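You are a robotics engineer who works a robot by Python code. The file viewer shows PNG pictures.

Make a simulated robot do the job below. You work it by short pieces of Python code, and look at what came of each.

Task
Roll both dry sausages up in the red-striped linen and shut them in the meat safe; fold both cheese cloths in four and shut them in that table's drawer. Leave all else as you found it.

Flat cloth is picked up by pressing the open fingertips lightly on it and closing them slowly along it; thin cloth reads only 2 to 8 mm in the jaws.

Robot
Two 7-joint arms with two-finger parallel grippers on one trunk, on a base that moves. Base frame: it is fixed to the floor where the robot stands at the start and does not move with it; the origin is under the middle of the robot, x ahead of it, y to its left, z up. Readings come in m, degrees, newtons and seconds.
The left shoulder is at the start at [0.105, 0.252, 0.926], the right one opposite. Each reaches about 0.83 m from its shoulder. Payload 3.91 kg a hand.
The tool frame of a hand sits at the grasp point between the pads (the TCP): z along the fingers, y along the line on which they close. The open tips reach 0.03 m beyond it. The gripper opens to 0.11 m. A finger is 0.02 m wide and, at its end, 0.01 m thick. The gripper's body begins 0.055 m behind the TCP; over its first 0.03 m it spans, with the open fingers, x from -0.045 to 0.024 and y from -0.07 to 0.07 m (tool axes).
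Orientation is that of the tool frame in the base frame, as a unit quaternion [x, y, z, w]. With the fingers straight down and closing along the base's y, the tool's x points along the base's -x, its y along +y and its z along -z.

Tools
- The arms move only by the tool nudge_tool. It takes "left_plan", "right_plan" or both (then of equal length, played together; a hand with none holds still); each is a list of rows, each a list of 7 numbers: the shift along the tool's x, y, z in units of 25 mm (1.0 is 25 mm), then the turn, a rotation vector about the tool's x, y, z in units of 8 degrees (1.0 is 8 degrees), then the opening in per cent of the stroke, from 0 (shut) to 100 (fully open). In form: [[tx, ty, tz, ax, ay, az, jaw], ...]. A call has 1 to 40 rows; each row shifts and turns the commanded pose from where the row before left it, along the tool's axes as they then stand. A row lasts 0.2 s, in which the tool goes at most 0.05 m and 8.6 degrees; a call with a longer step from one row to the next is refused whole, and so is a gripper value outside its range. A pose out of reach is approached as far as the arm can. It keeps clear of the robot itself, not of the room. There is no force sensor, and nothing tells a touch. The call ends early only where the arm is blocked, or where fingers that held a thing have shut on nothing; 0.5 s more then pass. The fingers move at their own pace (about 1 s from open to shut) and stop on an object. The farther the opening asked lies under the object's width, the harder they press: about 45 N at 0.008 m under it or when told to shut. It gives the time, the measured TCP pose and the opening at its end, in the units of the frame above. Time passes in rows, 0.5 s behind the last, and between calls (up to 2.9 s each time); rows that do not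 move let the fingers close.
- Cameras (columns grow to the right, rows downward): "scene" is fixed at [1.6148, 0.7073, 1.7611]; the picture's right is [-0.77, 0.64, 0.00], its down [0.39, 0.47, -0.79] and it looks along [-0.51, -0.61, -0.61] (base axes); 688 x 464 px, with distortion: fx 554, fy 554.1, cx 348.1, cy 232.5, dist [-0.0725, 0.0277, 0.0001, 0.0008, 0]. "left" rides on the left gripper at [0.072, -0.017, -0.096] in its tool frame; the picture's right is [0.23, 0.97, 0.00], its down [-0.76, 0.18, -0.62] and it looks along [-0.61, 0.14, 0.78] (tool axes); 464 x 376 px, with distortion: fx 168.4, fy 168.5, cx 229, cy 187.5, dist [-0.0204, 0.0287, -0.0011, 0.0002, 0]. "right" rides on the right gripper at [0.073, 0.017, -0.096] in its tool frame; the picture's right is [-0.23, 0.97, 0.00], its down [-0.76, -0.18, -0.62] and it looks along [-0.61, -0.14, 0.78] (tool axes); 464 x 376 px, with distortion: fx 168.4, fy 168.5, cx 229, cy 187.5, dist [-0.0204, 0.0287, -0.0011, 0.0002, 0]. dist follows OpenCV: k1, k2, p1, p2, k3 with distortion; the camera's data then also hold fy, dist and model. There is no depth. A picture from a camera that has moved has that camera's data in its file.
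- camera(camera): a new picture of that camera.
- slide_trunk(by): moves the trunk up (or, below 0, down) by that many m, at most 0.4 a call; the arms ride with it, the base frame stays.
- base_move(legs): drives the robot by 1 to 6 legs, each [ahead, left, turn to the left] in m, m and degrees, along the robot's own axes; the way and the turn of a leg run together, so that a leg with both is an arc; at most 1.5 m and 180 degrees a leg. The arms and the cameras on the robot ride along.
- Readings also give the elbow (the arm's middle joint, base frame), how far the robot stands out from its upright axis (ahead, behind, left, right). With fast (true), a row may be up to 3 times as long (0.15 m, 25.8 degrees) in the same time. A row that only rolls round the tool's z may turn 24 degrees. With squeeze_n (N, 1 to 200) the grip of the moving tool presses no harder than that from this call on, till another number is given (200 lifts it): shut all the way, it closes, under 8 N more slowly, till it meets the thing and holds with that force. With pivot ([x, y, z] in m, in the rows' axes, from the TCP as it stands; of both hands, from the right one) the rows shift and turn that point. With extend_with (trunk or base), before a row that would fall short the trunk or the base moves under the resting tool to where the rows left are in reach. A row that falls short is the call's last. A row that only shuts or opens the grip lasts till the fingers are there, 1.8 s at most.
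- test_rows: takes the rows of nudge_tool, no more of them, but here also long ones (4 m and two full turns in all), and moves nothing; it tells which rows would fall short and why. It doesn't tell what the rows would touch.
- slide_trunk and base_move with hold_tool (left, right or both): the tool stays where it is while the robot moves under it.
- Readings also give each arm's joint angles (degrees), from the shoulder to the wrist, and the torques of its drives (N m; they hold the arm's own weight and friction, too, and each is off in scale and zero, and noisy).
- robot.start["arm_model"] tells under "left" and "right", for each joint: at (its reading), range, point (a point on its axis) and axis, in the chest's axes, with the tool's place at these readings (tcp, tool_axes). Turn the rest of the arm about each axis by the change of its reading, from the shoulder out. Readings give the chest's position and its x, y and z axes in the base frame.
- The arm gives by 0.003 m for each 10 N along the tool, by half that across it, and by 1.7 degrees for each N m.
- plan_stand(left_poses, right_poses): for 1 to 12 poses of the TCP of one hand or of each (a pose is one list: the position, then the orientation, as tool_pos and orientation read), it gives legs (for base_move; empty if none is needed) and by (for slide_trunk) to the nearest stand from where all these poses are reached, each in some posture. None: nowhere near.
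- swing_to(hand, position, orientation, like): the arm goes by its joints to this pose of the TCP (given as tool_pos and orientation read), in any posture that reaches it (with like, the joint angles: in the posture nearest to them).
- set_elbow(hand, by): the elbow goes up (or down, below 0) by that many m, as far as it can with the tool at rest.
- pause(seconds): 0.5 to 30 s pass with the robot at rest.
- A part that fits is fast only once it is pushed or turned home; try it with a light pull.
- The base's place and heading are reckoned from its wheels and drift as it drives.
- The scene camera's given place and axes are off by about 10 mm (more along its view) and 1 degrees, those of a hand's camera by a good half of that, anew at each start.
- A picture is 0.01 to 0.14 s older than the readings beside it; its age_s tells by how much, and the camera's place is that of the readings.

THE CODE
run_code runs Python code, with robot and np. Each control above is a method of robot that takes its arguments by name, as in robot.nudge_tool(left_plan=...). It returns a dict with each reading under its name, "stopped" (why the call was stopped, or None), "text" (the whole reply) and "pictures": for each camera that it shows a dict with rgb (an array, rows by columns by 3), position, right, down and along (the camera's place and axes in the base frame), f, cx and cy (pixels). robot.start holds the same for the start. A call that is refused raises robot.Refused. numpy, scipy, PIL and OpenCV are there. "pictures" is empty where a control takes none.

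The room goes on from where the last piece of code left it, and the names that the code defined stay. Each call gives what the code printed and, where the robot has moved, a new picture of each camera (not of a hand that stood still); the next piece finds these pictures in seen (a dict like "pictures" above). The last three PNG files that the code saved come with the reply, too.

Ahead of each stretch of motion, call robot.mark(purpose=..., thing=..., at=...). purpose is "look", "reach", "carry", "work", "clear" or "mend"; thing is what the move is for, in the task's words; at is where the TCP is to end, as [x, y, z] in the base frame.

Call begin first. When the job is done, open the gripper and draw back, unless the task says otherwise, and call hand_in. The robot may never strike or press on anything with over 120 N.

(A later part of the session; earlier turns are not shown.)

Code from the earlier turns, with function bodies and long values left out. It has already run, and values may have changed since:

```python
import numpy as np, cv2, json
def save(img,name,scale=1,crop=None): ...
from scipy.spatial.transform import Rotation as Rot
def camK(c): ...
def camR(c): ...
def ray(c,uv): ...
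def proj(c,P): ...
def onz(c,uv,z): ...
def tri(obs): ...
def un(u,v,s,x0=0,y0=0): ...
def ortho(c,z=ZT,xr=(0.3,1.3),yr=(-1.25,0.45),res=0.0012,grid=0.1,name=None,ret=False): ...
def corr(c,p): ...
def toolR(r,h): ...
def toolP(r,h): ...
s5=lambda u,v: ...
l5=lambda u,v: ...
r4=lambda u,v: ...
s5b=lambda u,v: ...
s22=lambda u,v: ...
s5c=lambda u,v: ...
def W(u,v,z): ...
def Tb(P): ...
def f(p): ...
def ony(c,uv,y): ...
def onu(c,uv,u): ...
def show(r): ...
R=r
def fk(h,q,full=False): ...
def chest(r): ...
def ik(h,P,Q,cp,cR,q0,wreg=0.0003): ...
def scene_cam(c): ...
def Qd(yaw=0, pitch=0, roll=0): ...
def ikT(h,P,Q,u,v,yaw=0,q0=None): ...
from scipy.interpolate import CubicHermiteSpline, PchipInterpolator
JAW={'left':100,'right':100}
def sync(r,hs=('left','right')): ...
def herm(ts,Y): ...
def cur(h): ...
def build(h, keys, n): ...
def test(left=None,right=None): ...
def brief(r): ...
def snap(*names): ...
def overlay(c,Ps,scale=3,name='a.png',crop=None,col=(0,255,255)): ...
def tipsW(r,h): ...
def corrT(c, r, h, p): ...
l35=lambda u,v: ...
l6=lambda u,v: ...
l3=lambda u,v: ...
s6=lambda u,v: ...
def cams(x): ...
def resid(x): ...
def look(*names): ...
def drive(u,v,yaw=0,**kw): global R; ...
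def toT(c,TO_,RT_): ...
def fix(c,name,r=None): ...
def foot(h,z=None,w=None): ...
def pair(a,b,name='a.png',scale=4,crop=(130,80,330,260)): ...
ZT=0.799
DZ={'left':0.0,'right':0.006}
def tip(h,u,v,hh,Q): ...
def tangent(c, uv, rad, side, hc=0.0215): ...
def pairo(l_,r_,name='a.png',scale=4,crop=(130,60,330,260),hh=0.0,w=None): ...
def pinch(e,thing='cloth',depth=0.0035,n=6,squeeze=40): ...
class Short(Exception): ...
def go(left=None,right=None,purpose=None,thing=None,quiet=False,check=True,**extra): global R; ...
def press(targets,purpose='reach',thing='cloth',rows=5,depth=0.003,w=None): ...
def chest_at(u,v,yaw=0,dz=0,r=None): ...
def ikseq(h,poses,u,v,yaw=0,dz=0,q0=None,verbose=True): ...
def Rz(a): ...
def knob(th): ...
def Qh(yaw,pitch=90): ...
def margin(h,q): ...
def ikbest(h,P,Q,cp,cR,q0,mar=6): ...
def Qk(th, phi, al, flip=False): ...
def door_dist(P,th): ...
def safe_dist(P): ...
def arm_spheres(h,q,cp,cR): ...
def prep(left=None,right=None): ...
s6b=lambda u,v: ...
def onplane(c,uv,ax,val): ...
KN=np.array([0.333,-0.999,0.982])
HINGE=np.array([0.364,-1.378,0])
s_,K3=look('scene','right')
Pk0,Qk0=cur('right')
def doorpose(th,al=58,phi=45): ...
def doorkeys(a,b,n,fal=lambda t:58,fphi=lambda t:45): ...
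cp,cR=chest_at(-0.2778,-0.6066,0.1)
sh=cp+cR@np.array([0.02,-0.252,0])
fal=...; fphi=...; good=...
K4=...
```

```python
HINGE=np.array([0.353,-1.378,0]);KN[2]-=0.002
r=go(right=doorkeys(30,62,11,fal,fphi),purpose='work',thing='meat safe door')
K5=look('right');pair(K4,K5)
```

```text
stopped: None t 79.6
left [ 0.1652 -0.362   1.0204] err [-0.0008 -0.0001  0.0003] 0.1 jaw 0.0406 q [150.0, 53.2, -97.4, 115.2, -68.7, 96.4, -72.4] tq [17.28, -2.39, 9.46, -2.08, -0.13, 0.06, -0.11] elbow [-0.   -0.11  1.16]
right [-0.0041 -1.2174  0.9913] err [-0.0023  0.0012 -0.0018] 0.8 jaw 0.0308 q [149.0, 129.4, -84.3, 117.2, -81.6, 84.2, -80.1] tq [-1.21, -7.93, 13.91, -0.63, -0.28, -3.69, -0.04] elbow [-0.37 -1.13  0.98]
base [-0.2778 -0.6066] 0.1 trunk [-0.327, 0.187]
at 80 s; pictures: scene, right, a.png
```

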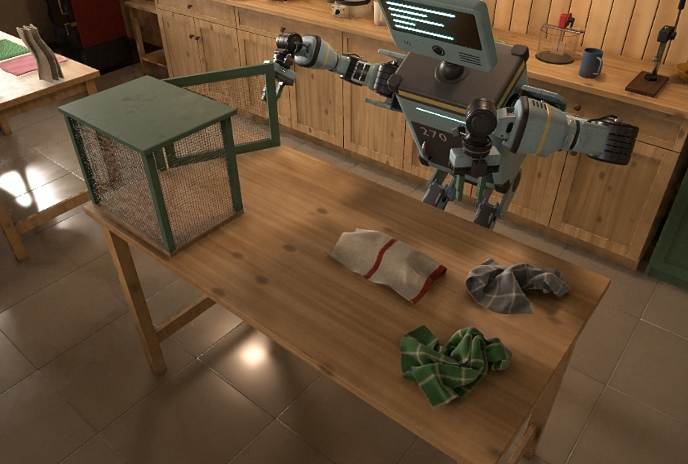

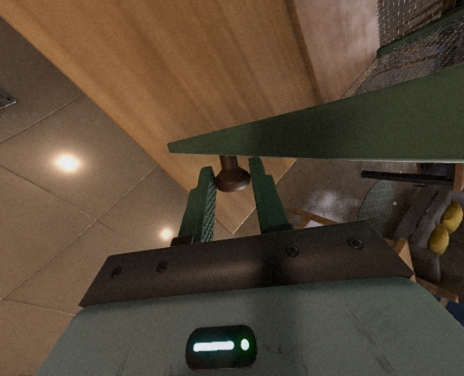

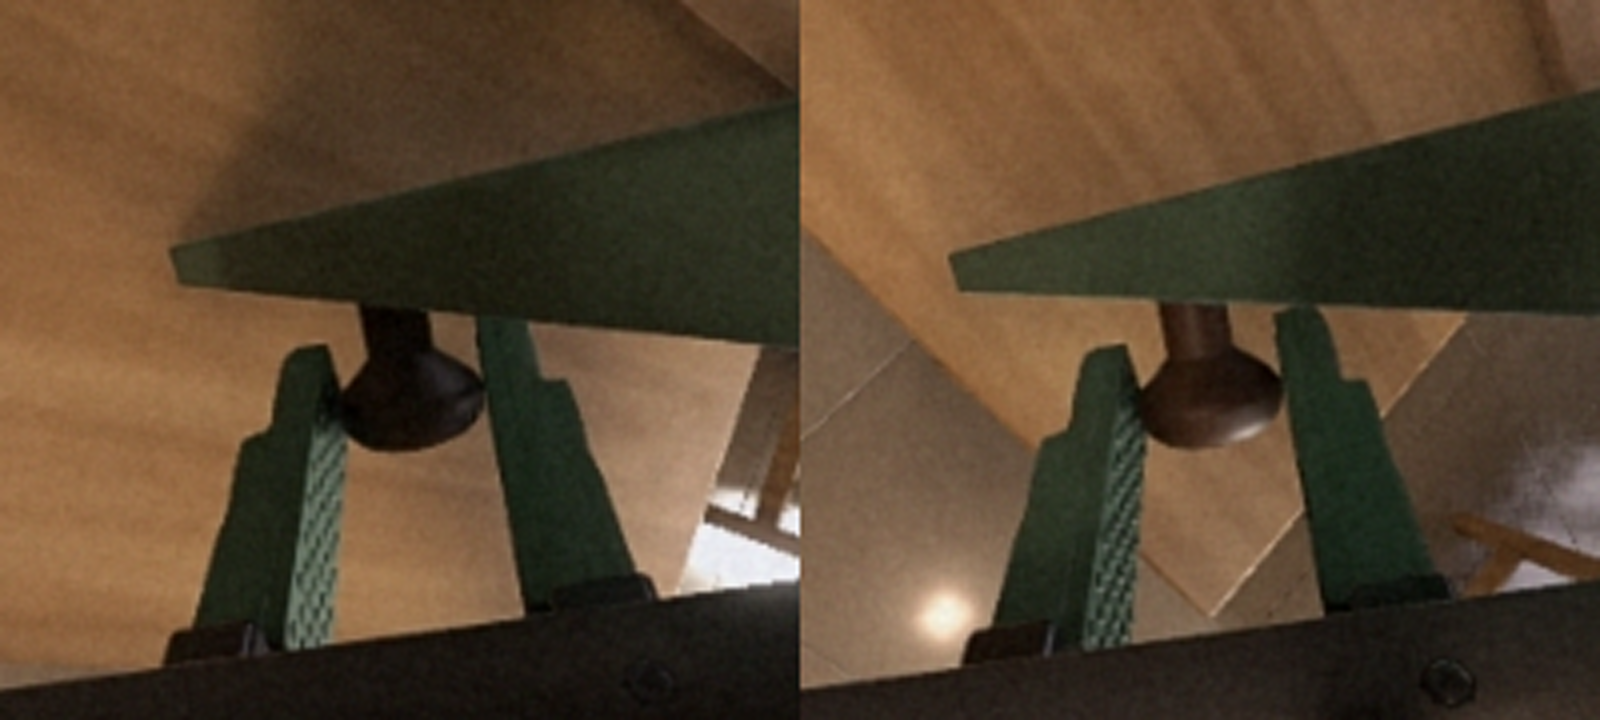

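```python
HINGE=np.array([0.350,-1.378,0]);KN[2]-=0.001
for e_ in (100,96,93): 
    print(e_);t=test(right=doorkeys(62,e_,12,fal,fphi))
    if 'every row is in reach' in t['text']: break
print('---')
ikseq('right',[((0.2,-1.0,0.88),Qd(-90)),((0.25,-1.12,0.87),Qd(-90)),((0.32,-1.17,0.87),Qd(-90)),((0.40,-1.17,0.87),Qd(-90)),((0.47,-1.17,0.86),Qd(-90))],-0.19,-0.86,q0=np.array([127,16,-105,61,-79,80,-47.]))
```

```text
100
right hand would fall short: row 10, 11, 12 (row 10: joint 6 at its end (1 is at the shoulder); short by 0.017 m and 3.0 degrees; no clear posture reaches the last pose from here; it does with the base -0.141 m ahead and -0.141 to the left; with extend_with the robot looks for a place from which the rows are in reach)
96
right hand would fall short: row 11, 12 (row 11: joint 6 at its end (1 is at the shoulder); short by 0.007 m and 1.0 degrees; no clear posture reaches the last pose from here; it does with the base 0.0 m ahead and -0.1 to the left; it does with the tool turned by [-4.0, -22.0, -20.0] degrees about the base axes; with extend_with the robot looks for a place from which the rows are in reach)
93
every row is in reach
---
[ 0.2  -1.    0.88] [ 137.   39. -105.  128.  -84.   79.   -3.] err 0.0 0.0 elbow [ 0.15 -1.3   1.13] wrist [ 0.2  -1.    1.07]
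[ 0.25 -1.12  0.87] [ 137.   57. -108.  122.  -86.   81.  -27.] err 0.0 0.0 elbow [ 0.09 -1.38  1.11] wrist [ 0.25 -1.12  1.06]
[ 0.32 -1.17  0.87] [ 135.   56. -108.  105.  -85.   81.  -43.] err 0.0 0.0 elbow [ 0.09 -1.37  1.1 ] wrist [ 0.32 -1.17  1.06]
[ 0.4  -1.17  0.87] [ 132.   45. -106.   84.  -82.   82.  -53.] err 0.0 0.0 elbow [ 0.14 -1.33  1.1 ] wrist [ 0.4  -1.17  1.06]
[ 0.47 -1.17  0.86] [ 128.   33. -105.   59.  -80.   82.  -66.] err 0.0 0.0 elbow [ 0.18 -1.27  1.09] wrist [ 0.47 -1.17  1.05]
at 80 s; pictures: scene
```

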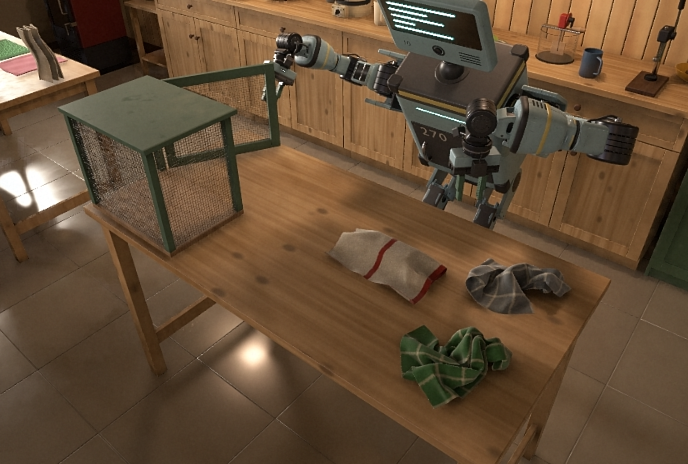

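```python
r=go(right=doorkeys(62,93,11,fal,fphi),purpose='work',thing='meat safe door')
K6=look('right');Pe,Qe=cur('right');print(Pe,Qe)
r=go(right=[(1,None,None,0.055)],purpose='clear',thing='meat safe door')
K7=look('right');pair(K6,K7)
```

```text
stopped: None t 82.3
left [ 0.1652 -0.3619  1.0203] err [-0.0009 -0.      0.0002] 0.1 jaw 0.0406 q [149.9, 53.2, -97.4, 115.2, -68.7, 96.4, -72.4] tq [16.98, -2.07, 9.42, -2.19, -0.09, 0.0, -0.09] elbow [-0.   -0.11  1.16]
right [-0.0402 -1.4212  0.991 ] err [-0.0022 -0.      0.0001] 0.2 jaw 0.0308 q [138.3, 95.5, -70.0, 24.4, -77.3, 110.9, -161.9] tq [2.46, -6.73, 5.81, 5.91, 1.66, -0.48, 0.09] elbow [-0.21 -1.19  1.07]
base [-0.2778 -0.6066] 0.1 trunk [-0.327, 0.187]
[-0.038  -1.4212  0.9909] [[-0.2777  0.7421  0.61  ]
 [ 0.9264  0.0389  0.3745]
 [ 0.2542  0.6691 -0.6983]]
stopped: None t 82.9
left [ 0.1655 -0.3619  1.0202] err [-0.0005 -0.0001  0.0001] 0.1 jaw 0.0406 q [149.9, 53.2, -97.4, 115.2, -68.7, 96.4, -72.4] tq [17.46, -1.87, 9.27, -2.28, -0.08, 0.01, -0.08] elbow [-0.   -0.11  1.16]
right [-0.0369 -1.4212  0.9907] err [ 0.0011  0.     -0.0002] 0.3 jaw 0.0548 q [138.2, 95.3, -70.4, 24.3, -76.7, 110.5, -161.9] tq [1.25, -4.96, 5.21, 4.9, 0.96, 0.08, 0.05] elbow [-0.21 -1.19  1.07]
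base [-0.2777 -0.6066] 0.1 trunk [-0.327, 0.187]
at 83 s; pictures: scene, right, a.png
```

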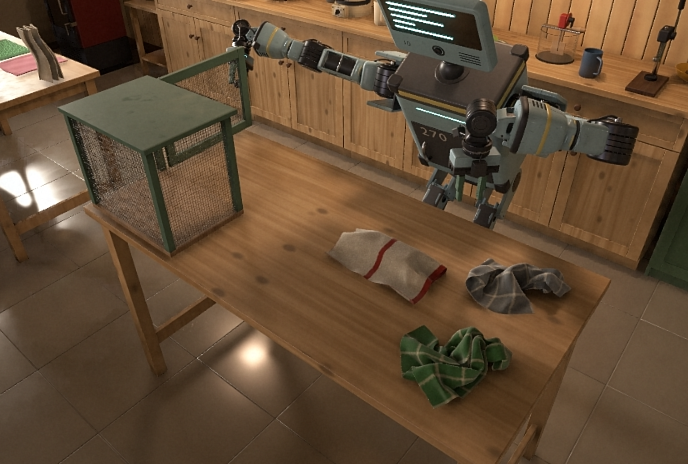

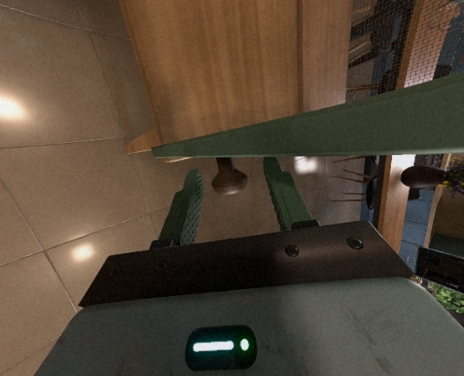

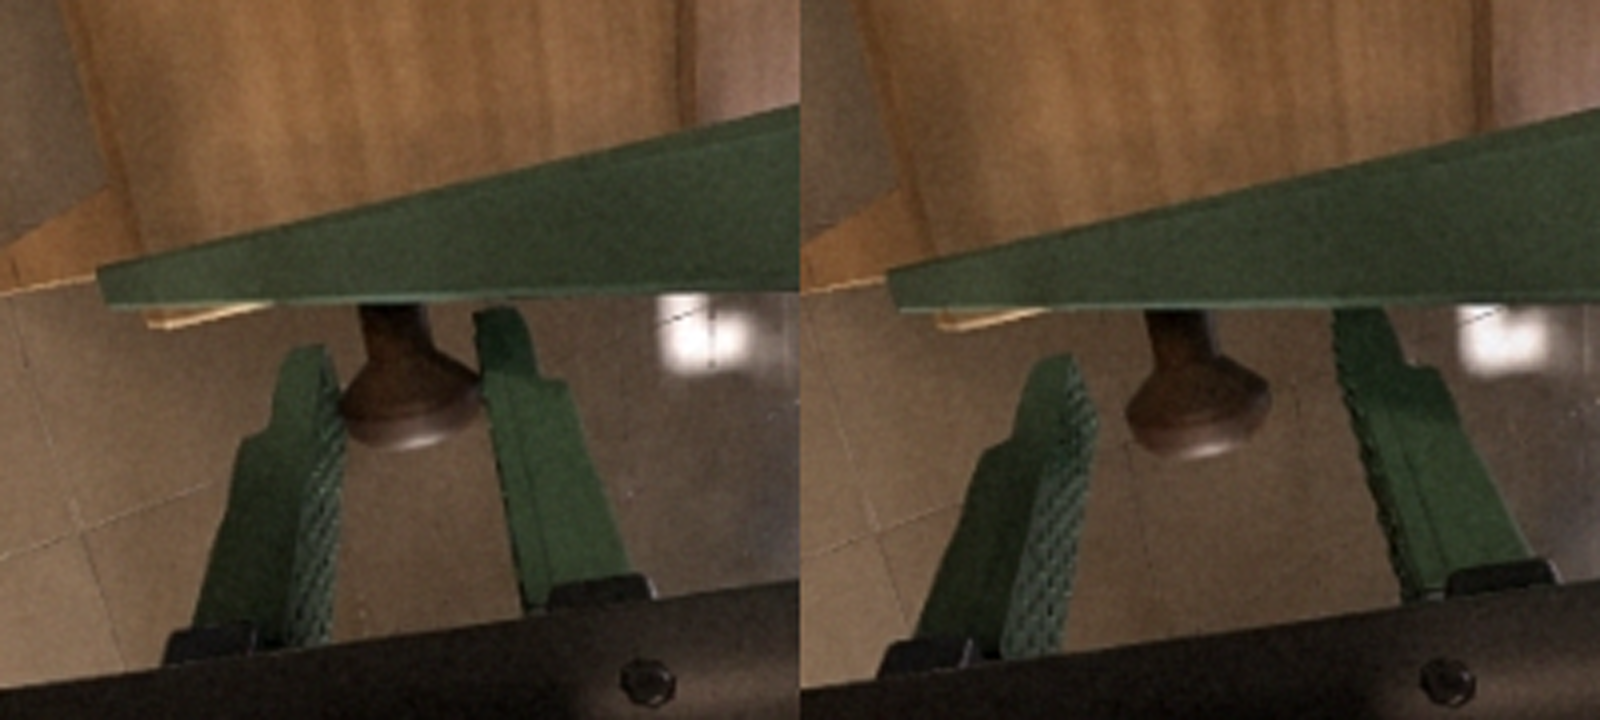

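```python
K=[(3,Pe+np.array([-0.030,0.002,0.034]),Qe,0.055),(7,(-0.125,-1.385,1.035),Qe,0.06),(13,(-0.07,-1.23,1.0),Qd(-105,10),0.08),(19,(0.12,-1.05,0.97),Qd(-95),0.1),(26,(0.225,-0.76,0.95),Qd(-90),0.11),(33,(0.278,-0.512,0.92),Qd(-90),0.11)]
kw,ps=prep(right=K);t=test(right=K)
def clear_report(h,poses,base,th,q0=None,step=2):
    cp,cR=chest_at(*base);q=np.array(R[h+'_joint angles']) if q0 is None else q0;out=[]
    for P,Q,j in poses[::step]:
        q,e=ikbest(h,P,Q,cp,cR,q,mar=0);c,rr=arm_spheres(h,q,cp,cR);w=j*0.0011/2+0.005
        c=np.vstack([c,[P+Q@[0,s*w,z] for s in(-1,1) for z in(0.02,0,-.03)]]);rr=np.r_[rr,[0.012]*6]
        d=door_dist(c,th)-rr;out.append((round(float(e),1),round(float(d.min()),3),int(d.argmin())))
    print(out)
def door_dist(P,th):
    q=(np.atleast_2d(P)-HINGE)@Rz(th);c=np.c_[np.clip(q[:,0],0.006,0.022),np.clip(q[:,1],0,0.395),np.clip(q[:,2],0.815,1.13)];return np.linalg.norm(q-c,axis=1)
clear_report('right',ps['right'],(-0.2778,-0.6066,0.1),93,step=1)
```

```text
rows stretched to 44
rows stretched to 44
Traceback (most recent call last):
  File "code50", line 3, in <module>
    kw,ps=prep(right=K);t=test(right=K)
                          ~~~~^^^^^^^^^
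  File "code11", line 41, in test
    kw,ps=prep(left,right);t=robot.test_rows(**kw);print(t['text'][:700]);return t
                             ~~~~~~~~~~~~~~~^^^^^^
Refused: the rows must be a list of 1 to 40 entries
at 83 s; pictures: none, as the robot has not moved
```

```python
from scipy.spatial.transform import Slerp
def mix(A,B,s): return Slerp([0,1],Rot.from_matrix([A,B]))(s).as_matrix()
Qf=Qd(-90)
K=[(3,Pe+np.array([-0.030,0.002,0.034]),Qe,0.055),(7,(-0.125,-1.385,1.035),mix(Qe,Qf,.1),0.06),(13,(-0.07,-1.23,1.0),mix(Qe,Qf,.65),0.08),(19,(0.12,-1.05,0.97),Qf,0.1),(27,(0.225,-0.76,0.95),Qf,0.11),(35,(0.278,-0.512,0.92),Qf,0.11)]
kw,ps=prep(right=K);t=test(right=K)
clear_report('right',ps['right'],(-0.2778,-0.6066,0.1),93,step=1)
```

```text
rows stretched to 42
rows stretched to 42
Traceback (most recent call last):
  File "code51", line 6, in <module>
    kw,ps=prep(right=K);t=test(right=K)
                          ~~~~^^^^^^^^^
  File "code11", line 41, in test
    kw,ps=prep(left,right);t=robot.test_rows(**kw);print(t['text'][:700]);return t
                             ~~~~~~~~~~~~~~~^^^^^^
Refused: the rows must be a list of 1 to 40 entries
at 83 s; pictures: none, as the robot has not moved
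```

```python
def flow(h,wps,vmax=0.042,amax=7.6,n=None,ramp=3.0,slow_end=False):
    # wps: (P,Q,jaw) ; returns one key per row on a smooth path with a trapezoid speed
    P,Q=cur(h);Ps=[P];Qs=[Q];Js=[JAW[h]*0.0011]
    for w in wps:
        Ps.append(np.array(w[0],float) if w[0] is not None else Ps[-1]);Qs.append(w[1] if w[1] is not None else Qs[-1]);Js.append(w[2] if len(w)>2 and w[2] is not None else Js[-1])
    da=np.array([np.degrees(Rot.from_matrix(Qs[i].T@Qs[i+1]).magnitude()) for i in range(len(Qs)-1)])+1e-5
    dp=np.linalg.norm(np.diff(Ps,axis=0),axis=1);ts=np.r_[0,np.cumsum(np.maximum(np.maximum(dp/vmax,da/amax),0.3))]
    d=PchipInterpolator(ts,Ps,axis=0);ang=np.r_[0,np.cumsum(da)];fa=PchipInterpolator(ts,ang);sl=Slerp(ang,Rot.from_matrix(np.array(Qs)))
    tt=np.linspace(0,ts[-1],600);c=np.r_[0,np.cumsum(np.maximum(np.maximum(np.linalg.norm(np.diff(d(tt),axis=0),axis=1)/vmax,np.diff(fa(tt))/amax),1e-6))]
    r2=ramp*(2 if slow_end else 1)
    N=n or int(np.ceil(c[-1]+(ramp+r2)/2-1));N=max(N,2)
    k=np.arange(N)+1;sp=np.minimum(1,np.minimum(k/ramp,(N+1-k)/r2));s=np.cumsum(sp)/sp.sum()*c[-1];ti=np.interp(s,c,tt)
    return [(i+1,d(t),sl(np.clip(fa(t),0,ang[-1])).as_matrix(),float(np.interp(t,ts,Js))) for i,t in enumerate(ti)]
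def flow2(L,Rr,**kw):
    n=max(len(flow('left',L,**kw)),len(flow('right',Rr,**kw)));return dict(left=flow('left',L,n=n,**kw),right=flow('right',Rr,n=n,**kw))
K=flow('right',[k[1:] for k in K]);print(len(K))
kw,ps=prep(right=K);t=test(right=K)
clear_report('right',ps['right'],(-0.2778,-0.6066,0.1),93,step=1)
```

```text
29
every row is in reach
Traceback (most recent call last):
  File "code52", line 19, in <module>
    clear_report('right',ps['right'],(-0.2778,-0.6066,0.1),93,step=1)
    ^^^^^^^^^^^^
NameError: name 'clear_report' is not defined
at 83 s; pictures: scene
```

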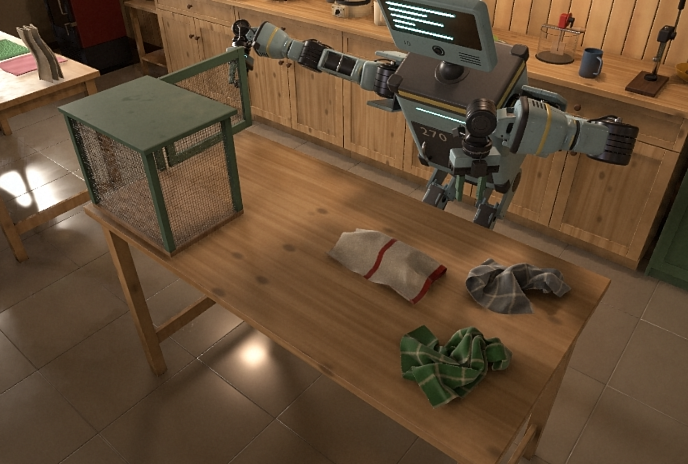

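```python
def door_dist(P,th):
    q=(np.atleast_2d(P)-HINGE)@Rz(th);c=np.c_[np.clip(q[:,0],0.006,0.022),np.clip(q[:,1],0,0.395),np.clip(q[:,2],0.815,1.13)];return np.linalg.norm(q-c,axis=1)
def clear_report(h,poses,base,th,q0=None,step=2):
    cp,cR=chest_at(*base);q=np.array(R[h+'_joint angles']) if q0 is None else q0;out=[]
    for P,Q,j in poses[::step]:
        q,e=ikbest(h,P,Q,cp,cR,q,mar=0);c,rr=arm_spheres(h,q,cp,cR);w=j*0.0011/2+0.005
        c=np.vstack([c,[P+Q@[0,s*w,z] for s in(-1,1) for z in(0.02,0,-.03)]]);rr=np.r_[rr,[0.012]*6]
        d=door_dist(c,th)-rr;out.append((round(float(e),1),round(float(d.min()),3),int(d.argmin())))
    print(out)
clear_report('right',ps['right'],(-0.2778,-0.6066,0.1),93,step=1)
```

```text
[(0.0, 0.009, 12), (0.0, 0.007, 12), (0.0, 0.008, 12), (0.0, 0.028, 12), (0.0, 0.033, 7), (0.0, 0.035, 7), (0.0, 0.061, 7), (0.0, 0.097, 7), (0.0, 0.124, 4), (0.0, 0.144, 3), (0.0, 0.151, 3), (0.0, 0.158, 2), (0.0, 0.168, 2), (0.0, 0.157, 0), (0.0, 0.148, 0), (0.0, 0.149, 0), (0.0, 0.162, 0), (0.0, 0.18, 0), (0.0, 0.203, 0), (0.0, 0.229, 0), (0.0, 0.258, 0), (0.0, 0.29, 0), (0.0, 0.325, 0), (0.0, 0.361, 0), (0.0, 0.399, 0), (0.0, 0.44, 0), (0.0, 0.484, 0), (0.0, 0.515, 0), (0.0, 0.531, 0)]
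at 83 s; pictures: none, as the robot has not moved
```

```python
K=flow('right',[(Pe+np.array([-0.030,-0.002,0.034]),Qe,0.055),((-0.125,-1.395,1.035),mix(Qe,Qf,.1),0.06),((-0.07,-1.23,1.0),mix(Qe,Qf,.65),0.08),((0.12,-1.05,0.97),Qf,0.1),((0.225,-0.76,0.95),Qf,0.11),((0.278,-0.512,0.92),Qf,0.11)],ramp=4)
r=go(right=K,purpose='reach',thing='sausages rolled in linen')
s_,l_,r_=look('scene','left','right')
overlay(r_,foot('right',ZT+DZ['right']+0.02),3,'a.png');save(l_['rgb'],'b.png',3)
```

```text
stopped: None t 90.6
left [ 0.1658 -0.3619  1.0201] err [-0.0003 -0.      0.    ] 0.0 jaw 0.0406 q [150.1, 53.2, -97.7, 115.2, -68.7, 96.3, -72.5] tq [16.75, -1.52, 9.32, -2.19, -0.1, -0.05, -0.1] elbow [-0.   -0.11  1.17]
right [ 0.2782 -0.5111  0.9204] err [0.0002 0.0009 0.0004] 0.3 jaw 0.1098 q [123.2, -9.5, -82.0, 55.7, -93.6, 97.3, -24.9] tq [24.92, 1.09, 9.6, 0.65, -0.11, -0.08, 0.03] elbow [ 0.12 -0.77  1.07]
base [-0.2778 -0.6066] 0.1 trunk [-0.327, 0.187]
at 91 s; pictures: scene, right, a.png, b.png
```

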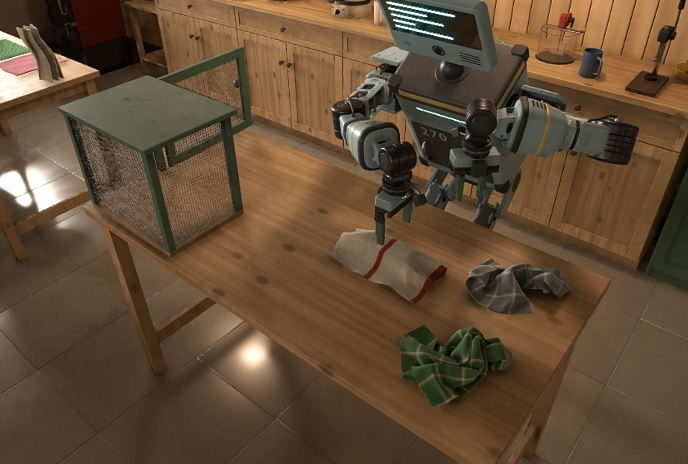

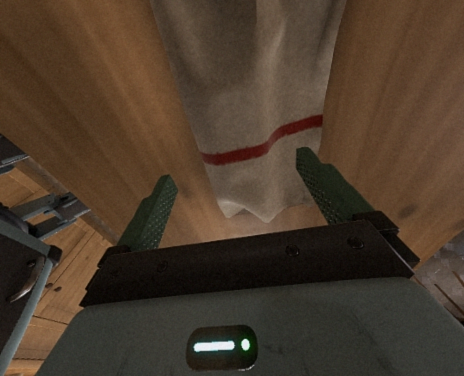

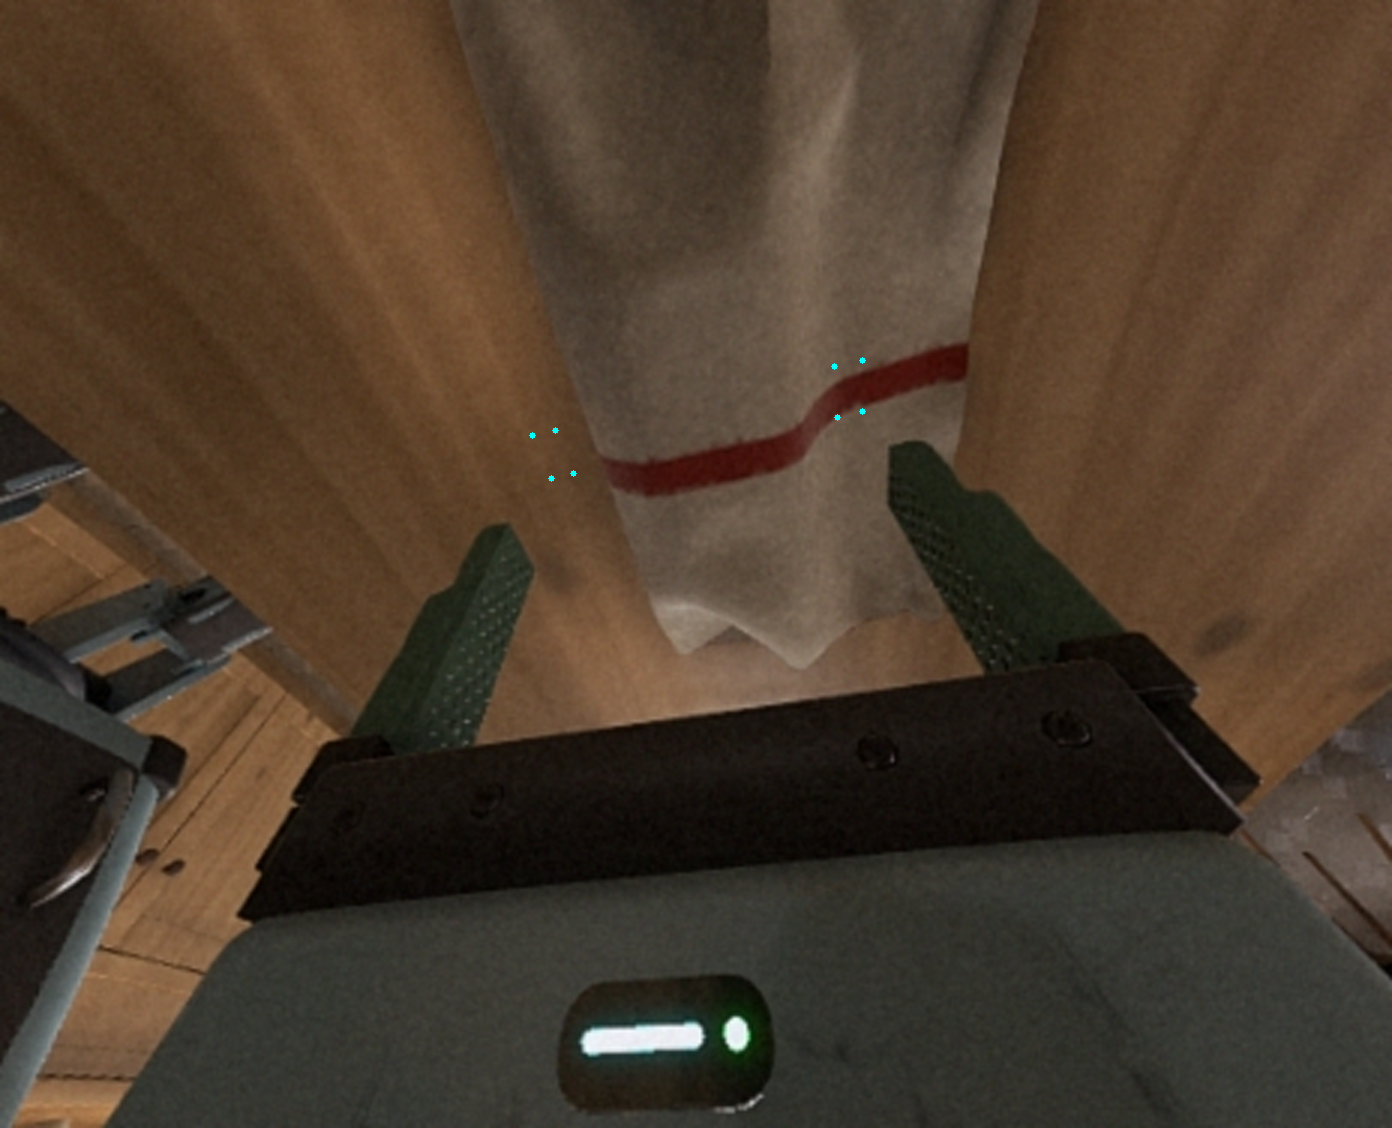

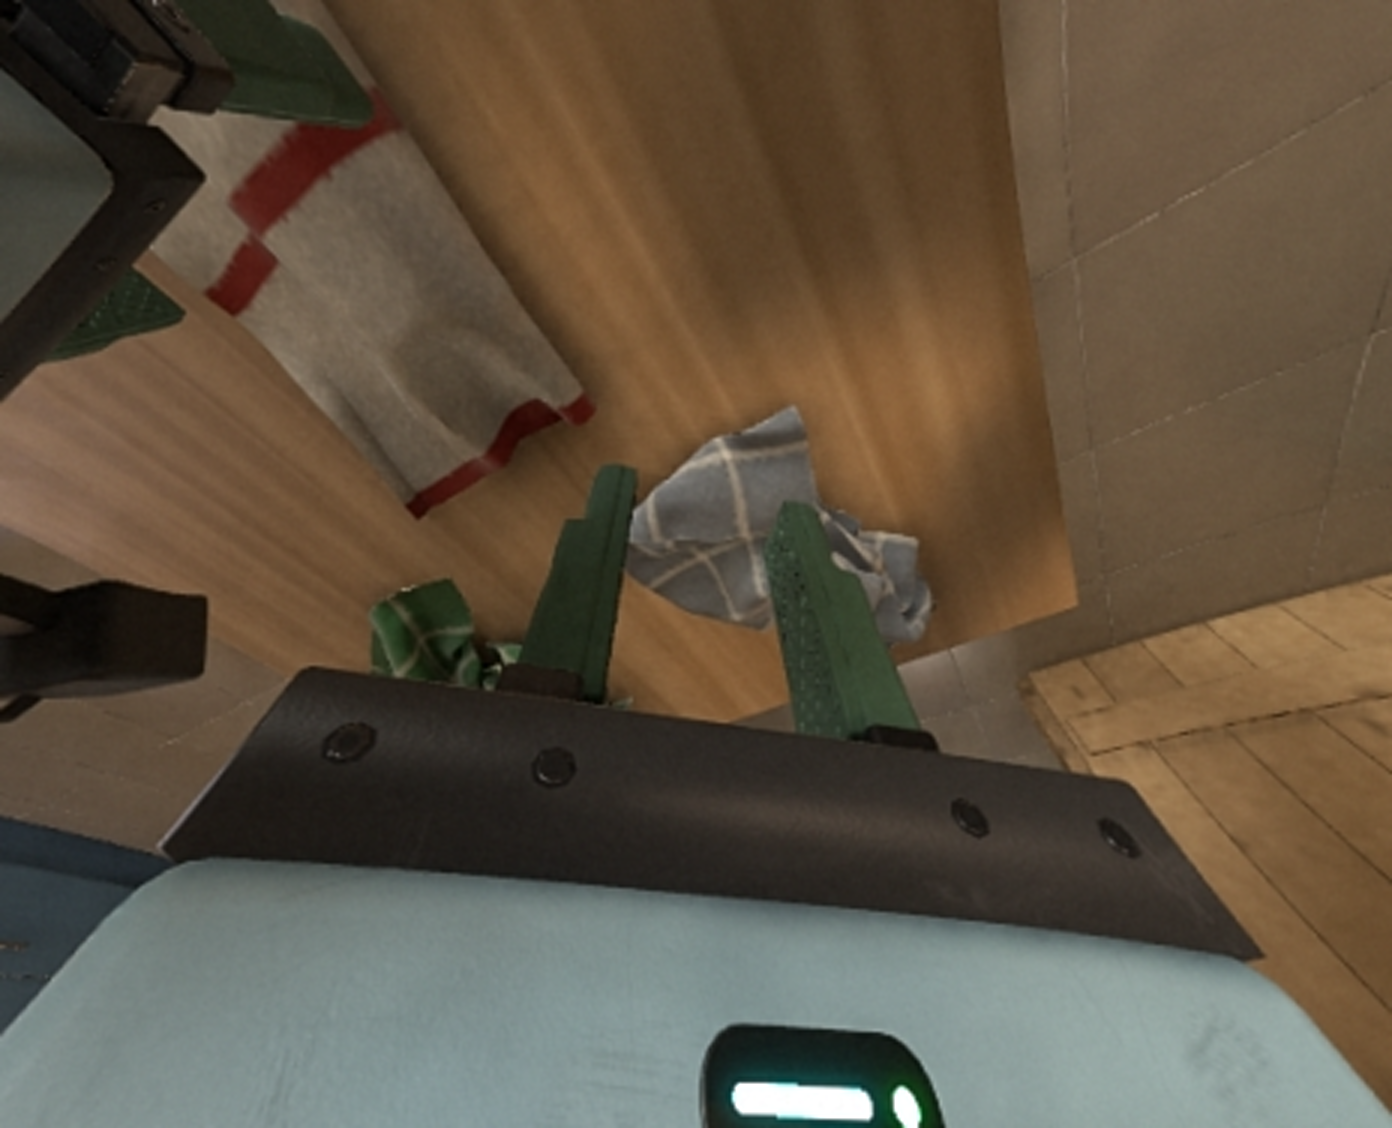

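```python
r_['dz']=0.006
print(tangent(r_,l3(600,455),.023,1),tangent(r_,l3(635,560),.023,1),tangent(r_,l3(555,320),.023,1))
zc=ZT+DZ['right']+0.034
r=go(right=[(3,(0.283,-0.512,0.875),None,None),(7,(0.283,-0.512,zc),None,None)],purpose='reach',thing='sausages rolled in linen')
G1=look('right')
r=go(right=[(2,(0.281,-0.512,zc),None,0.09),(3,None,None,0.0)],squeeze_n=25,purpose='reach',thing='sausages rolled in linen')
G2=look('right');pair(G1,G2,scale=2.5,crop=(70,0,390,280))
```

```text
(np.float64(0.2614), np.float64(-0.515)) (np.float64(0.2597), np.float64(-0.571)) (np.float64(0.2629), np.float64(-0.463))
stopped: None t 92.3
left [ 0.1657 -0.362   1.0201] err [-0.0003 -0.0001  0.    ] 0.3 jaw 0.0406 q [150.1, 53.2, -97.7, 115.3, -68.7, 96.3, -72.5] tq [17.19, -2.2, 9.19, -2.06, -0.08, 0.03, -0.07] elbow [-0.   -0.11  1.17]
right [ 0.2841 -0.5118  0.8395] err [0.0011 0.0002 0.0005] 0.2 jaw 0.1098 q [116.1, -9.7, -86.4, 54.1, -97.6, 90.3, -26.4] tq [24.66, -1.15, 9.3, 0.76, -0.04, -0.06, 0.0] elbow [ 0.12 -0.77  1.03]
base [-0.2778 -0.6066] 0.1 trunk [-0.327, 0.187]
stopped: None t 93.7
left [ 0.1661 -0.362   1.0199] err [-0.     -0.0001 -0.0002] 0.3 jaw 0.0406 q [150.1, 53.2, -97.7, 115.3, -68.7, 96.3, -72.5] tq [17.18, -2.13, 9.39, -2.41, -0.11, 0.04, -0.12] elbow [-0.   -0.11  1.17]
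right [ 0.282  -0.5115  0.8395] err [0.001  0.0005 0.0005] 0.2 jaw 0.0846 q [116.0, -9.5, -86.4, 54.9, -97.6, 90.4, -25.8] tq [25.11, -0.66, 9.69, 1.26, 0.11, 0.13, 0.01] elbow [ 0.12 -0.77  1.03]
base [-0.2778 -0.6066] 0.1 trunk [-0.327, 0.187]
at 94 s; pictures: scene, right, a.png
```

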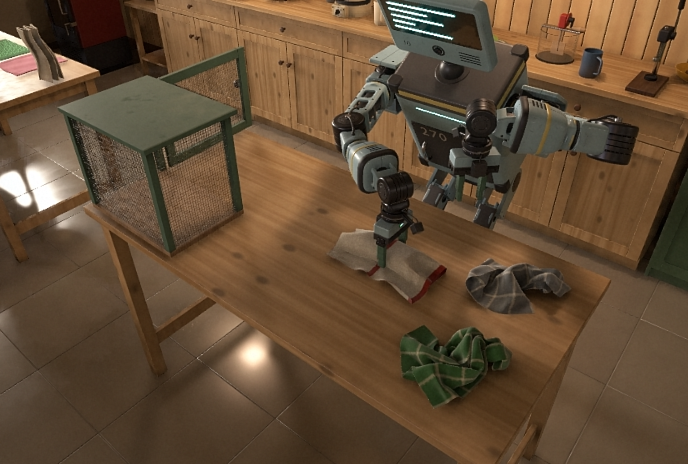

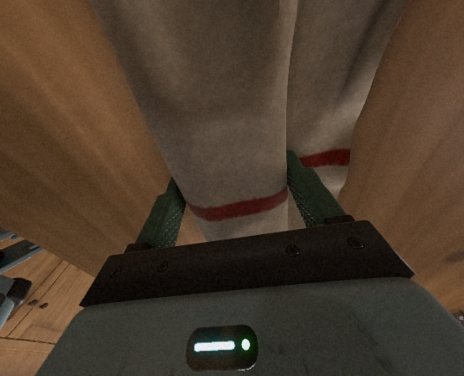

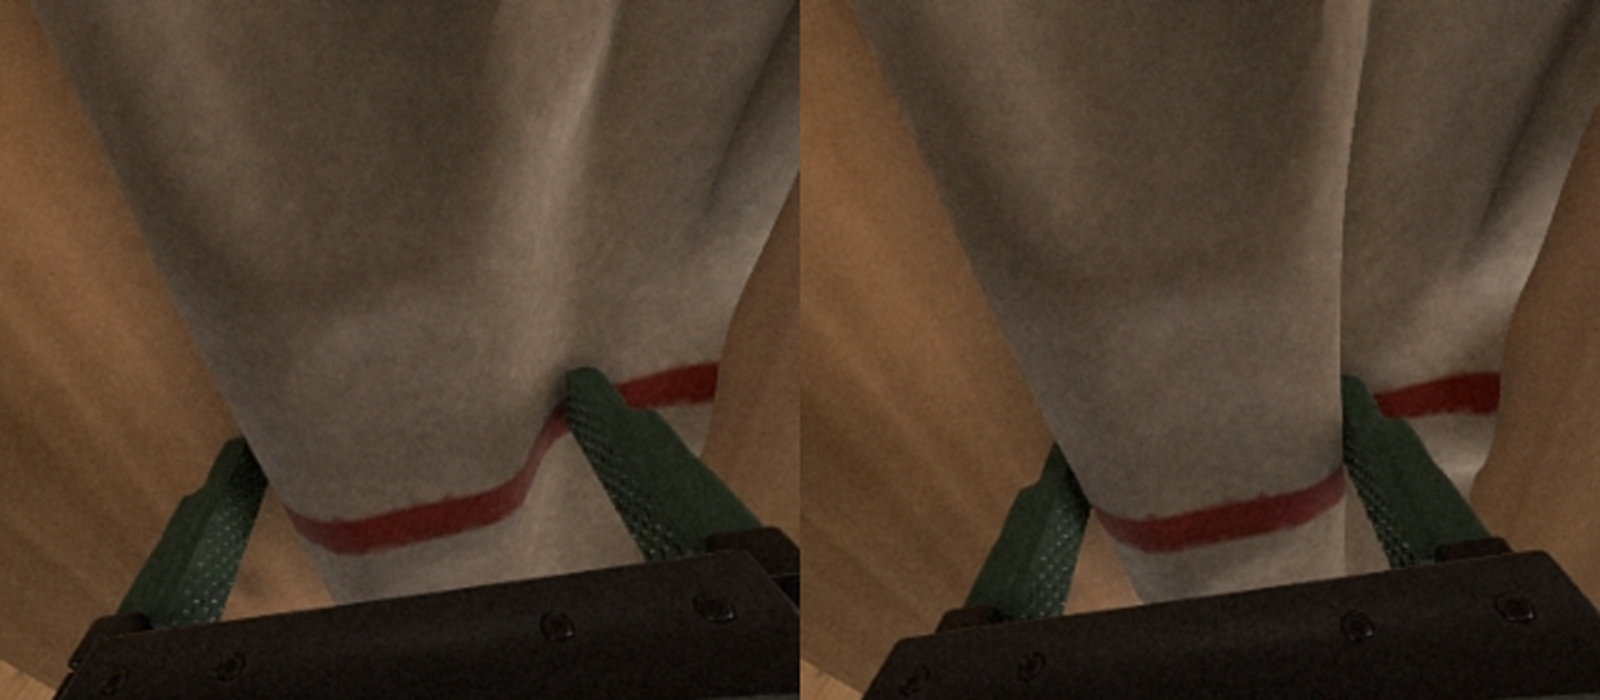

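```python
K=flow('right',[((0.28,-0.52,0.885),None,None),((0.25,-0.62,0.915),None,None),((0.19,-0.84,0.915),None,None)],vmax=0.028,ramp=5)
r=go(right=K,purpose='carry',thing='sausages rolled in linen')
s_,r_=look('scene','right');save(s_['rgb'],'a.png',5,(220,60,460,290))
```

```text
stopped: None t 97.7
left [ 0.1661 -0.3622  1.0199] err [ 0.     -0.0003 -0.0002] 0.2 jaw 0.0406 q [150.2, 53.2, -97.6, 115.2, -68.6, 96.3, -72.5] tq [17.23, -2.22, 9.06, -2.16, -0.11, -0.01, -0.1] elbow [-0.   -0.11  1.17]
right [ 0.1907 -0.8398  0.9149] err [ 0.0007  0.0002 -0.0001] 0.1 jaw 0.082 q [117.8, 51.0, -77.3, 115.2, -88.4, 99.6, -26.0] tq [20.92, 0.82, 13.54, -0.43, 0.02, 0.09, -0.04] elbow [ 0.03 -1.1   1.05]
base [-0.2778 -0.6066] 0.1 trunk [-0.327, 0.187]
at 98 s; pictures: scene, right, a.png
```

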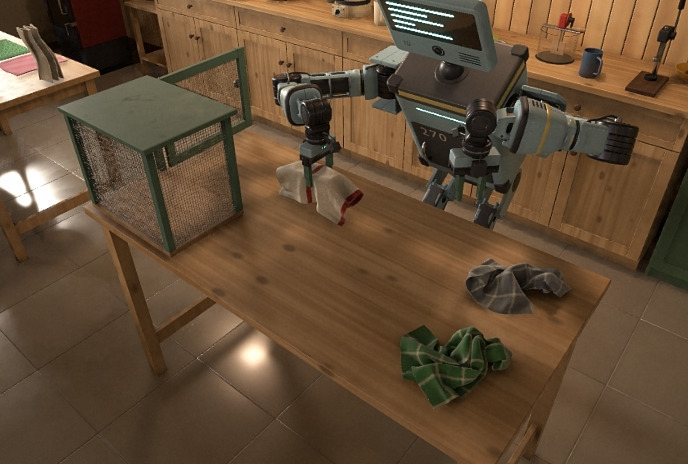

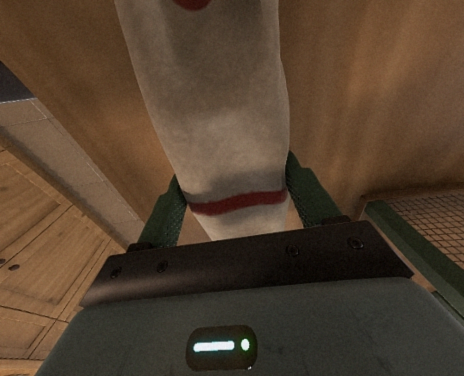

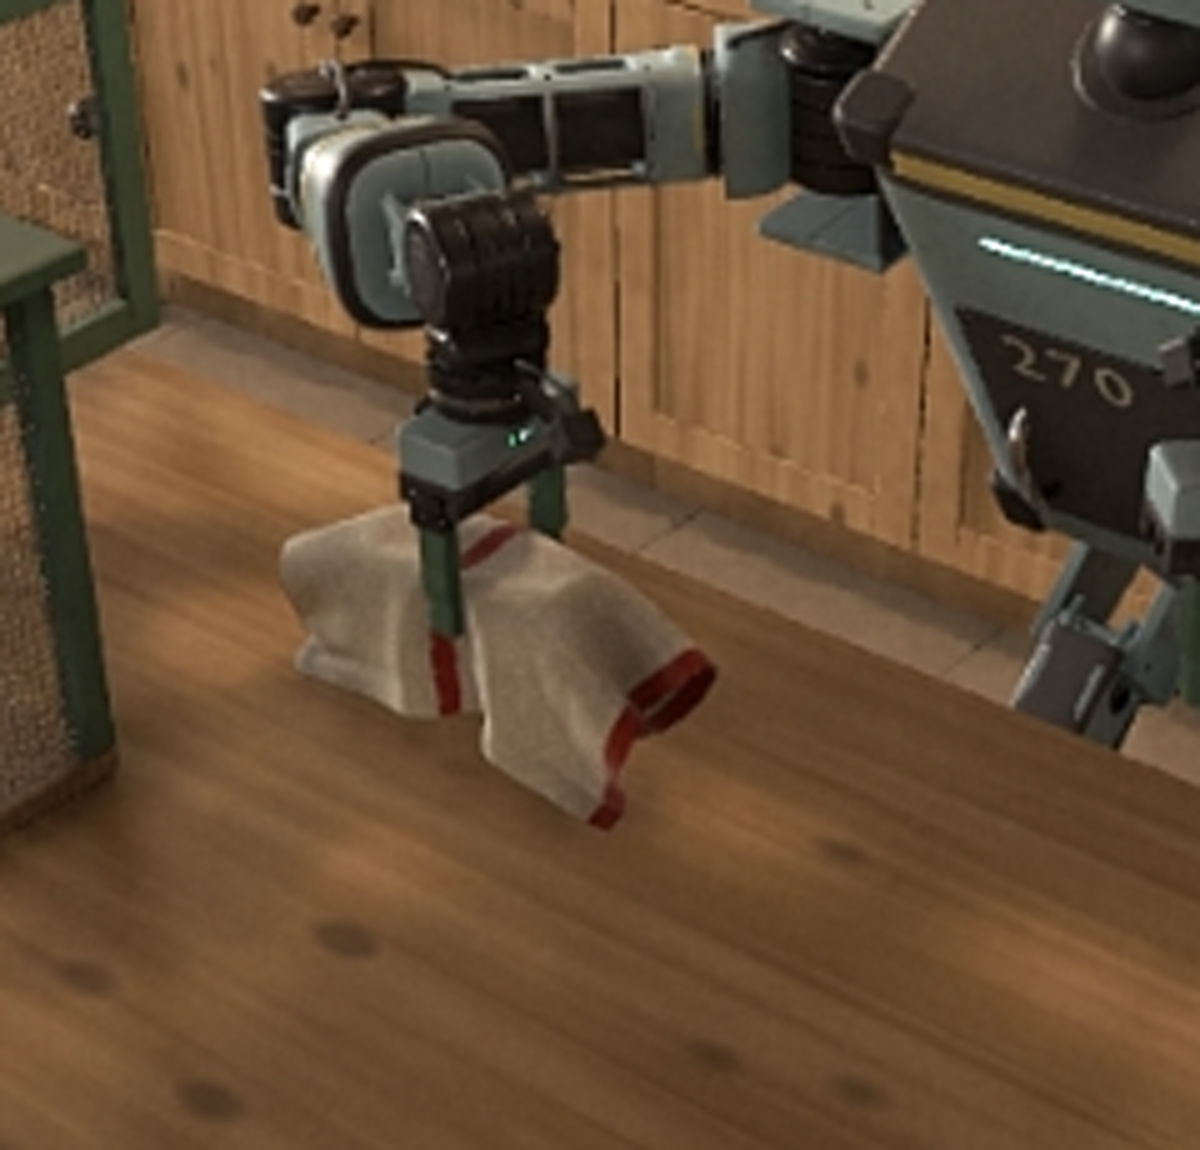

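```python
robot.mark(purpose='carry',thing='sausages rolled in linen',at=[float(a) for a in W(0.46,-1.175,0.853)])
r=drive(-0.20,-0.745,0)
s_,r_=look('scene','right');overlay(s_,list(foot('right')),5,'a.png',(120,40,380,260));save(r_['rgb'],'b.png',3)
```

```text
stopped: None t 103.5
left [ 0.2427 -0.5033  1.0199] err [0. 0. 0.] 0.0 jaw 0.0406 q [150.2, 53.2, -97.7, 115.2, -68.6, 96.3, -72.5] tq [17.08, -2.36, 9.34, -2.12, -0.13, 0.04, -0.08] elbow [ 0.08 -0.25  1.16]
right [ 0.2669 -0.9807  0.9146] err [0. 0. 0.] 0.0 jaw 0.082 q [117.8, 50.9, -77.3, 115.2, -88.4, 99.6, -26.0] tq [21.32, 0.89, 13.54, -0.12, 0.05, 0.0, -0.03] elbow [ 0.11 -1.24  1.05]
base [-0.201  -0.7454] -0.2 trunk [-0.327, 0.188]
at 103 s; pictures: scene, right, left, a.png, b.png
```

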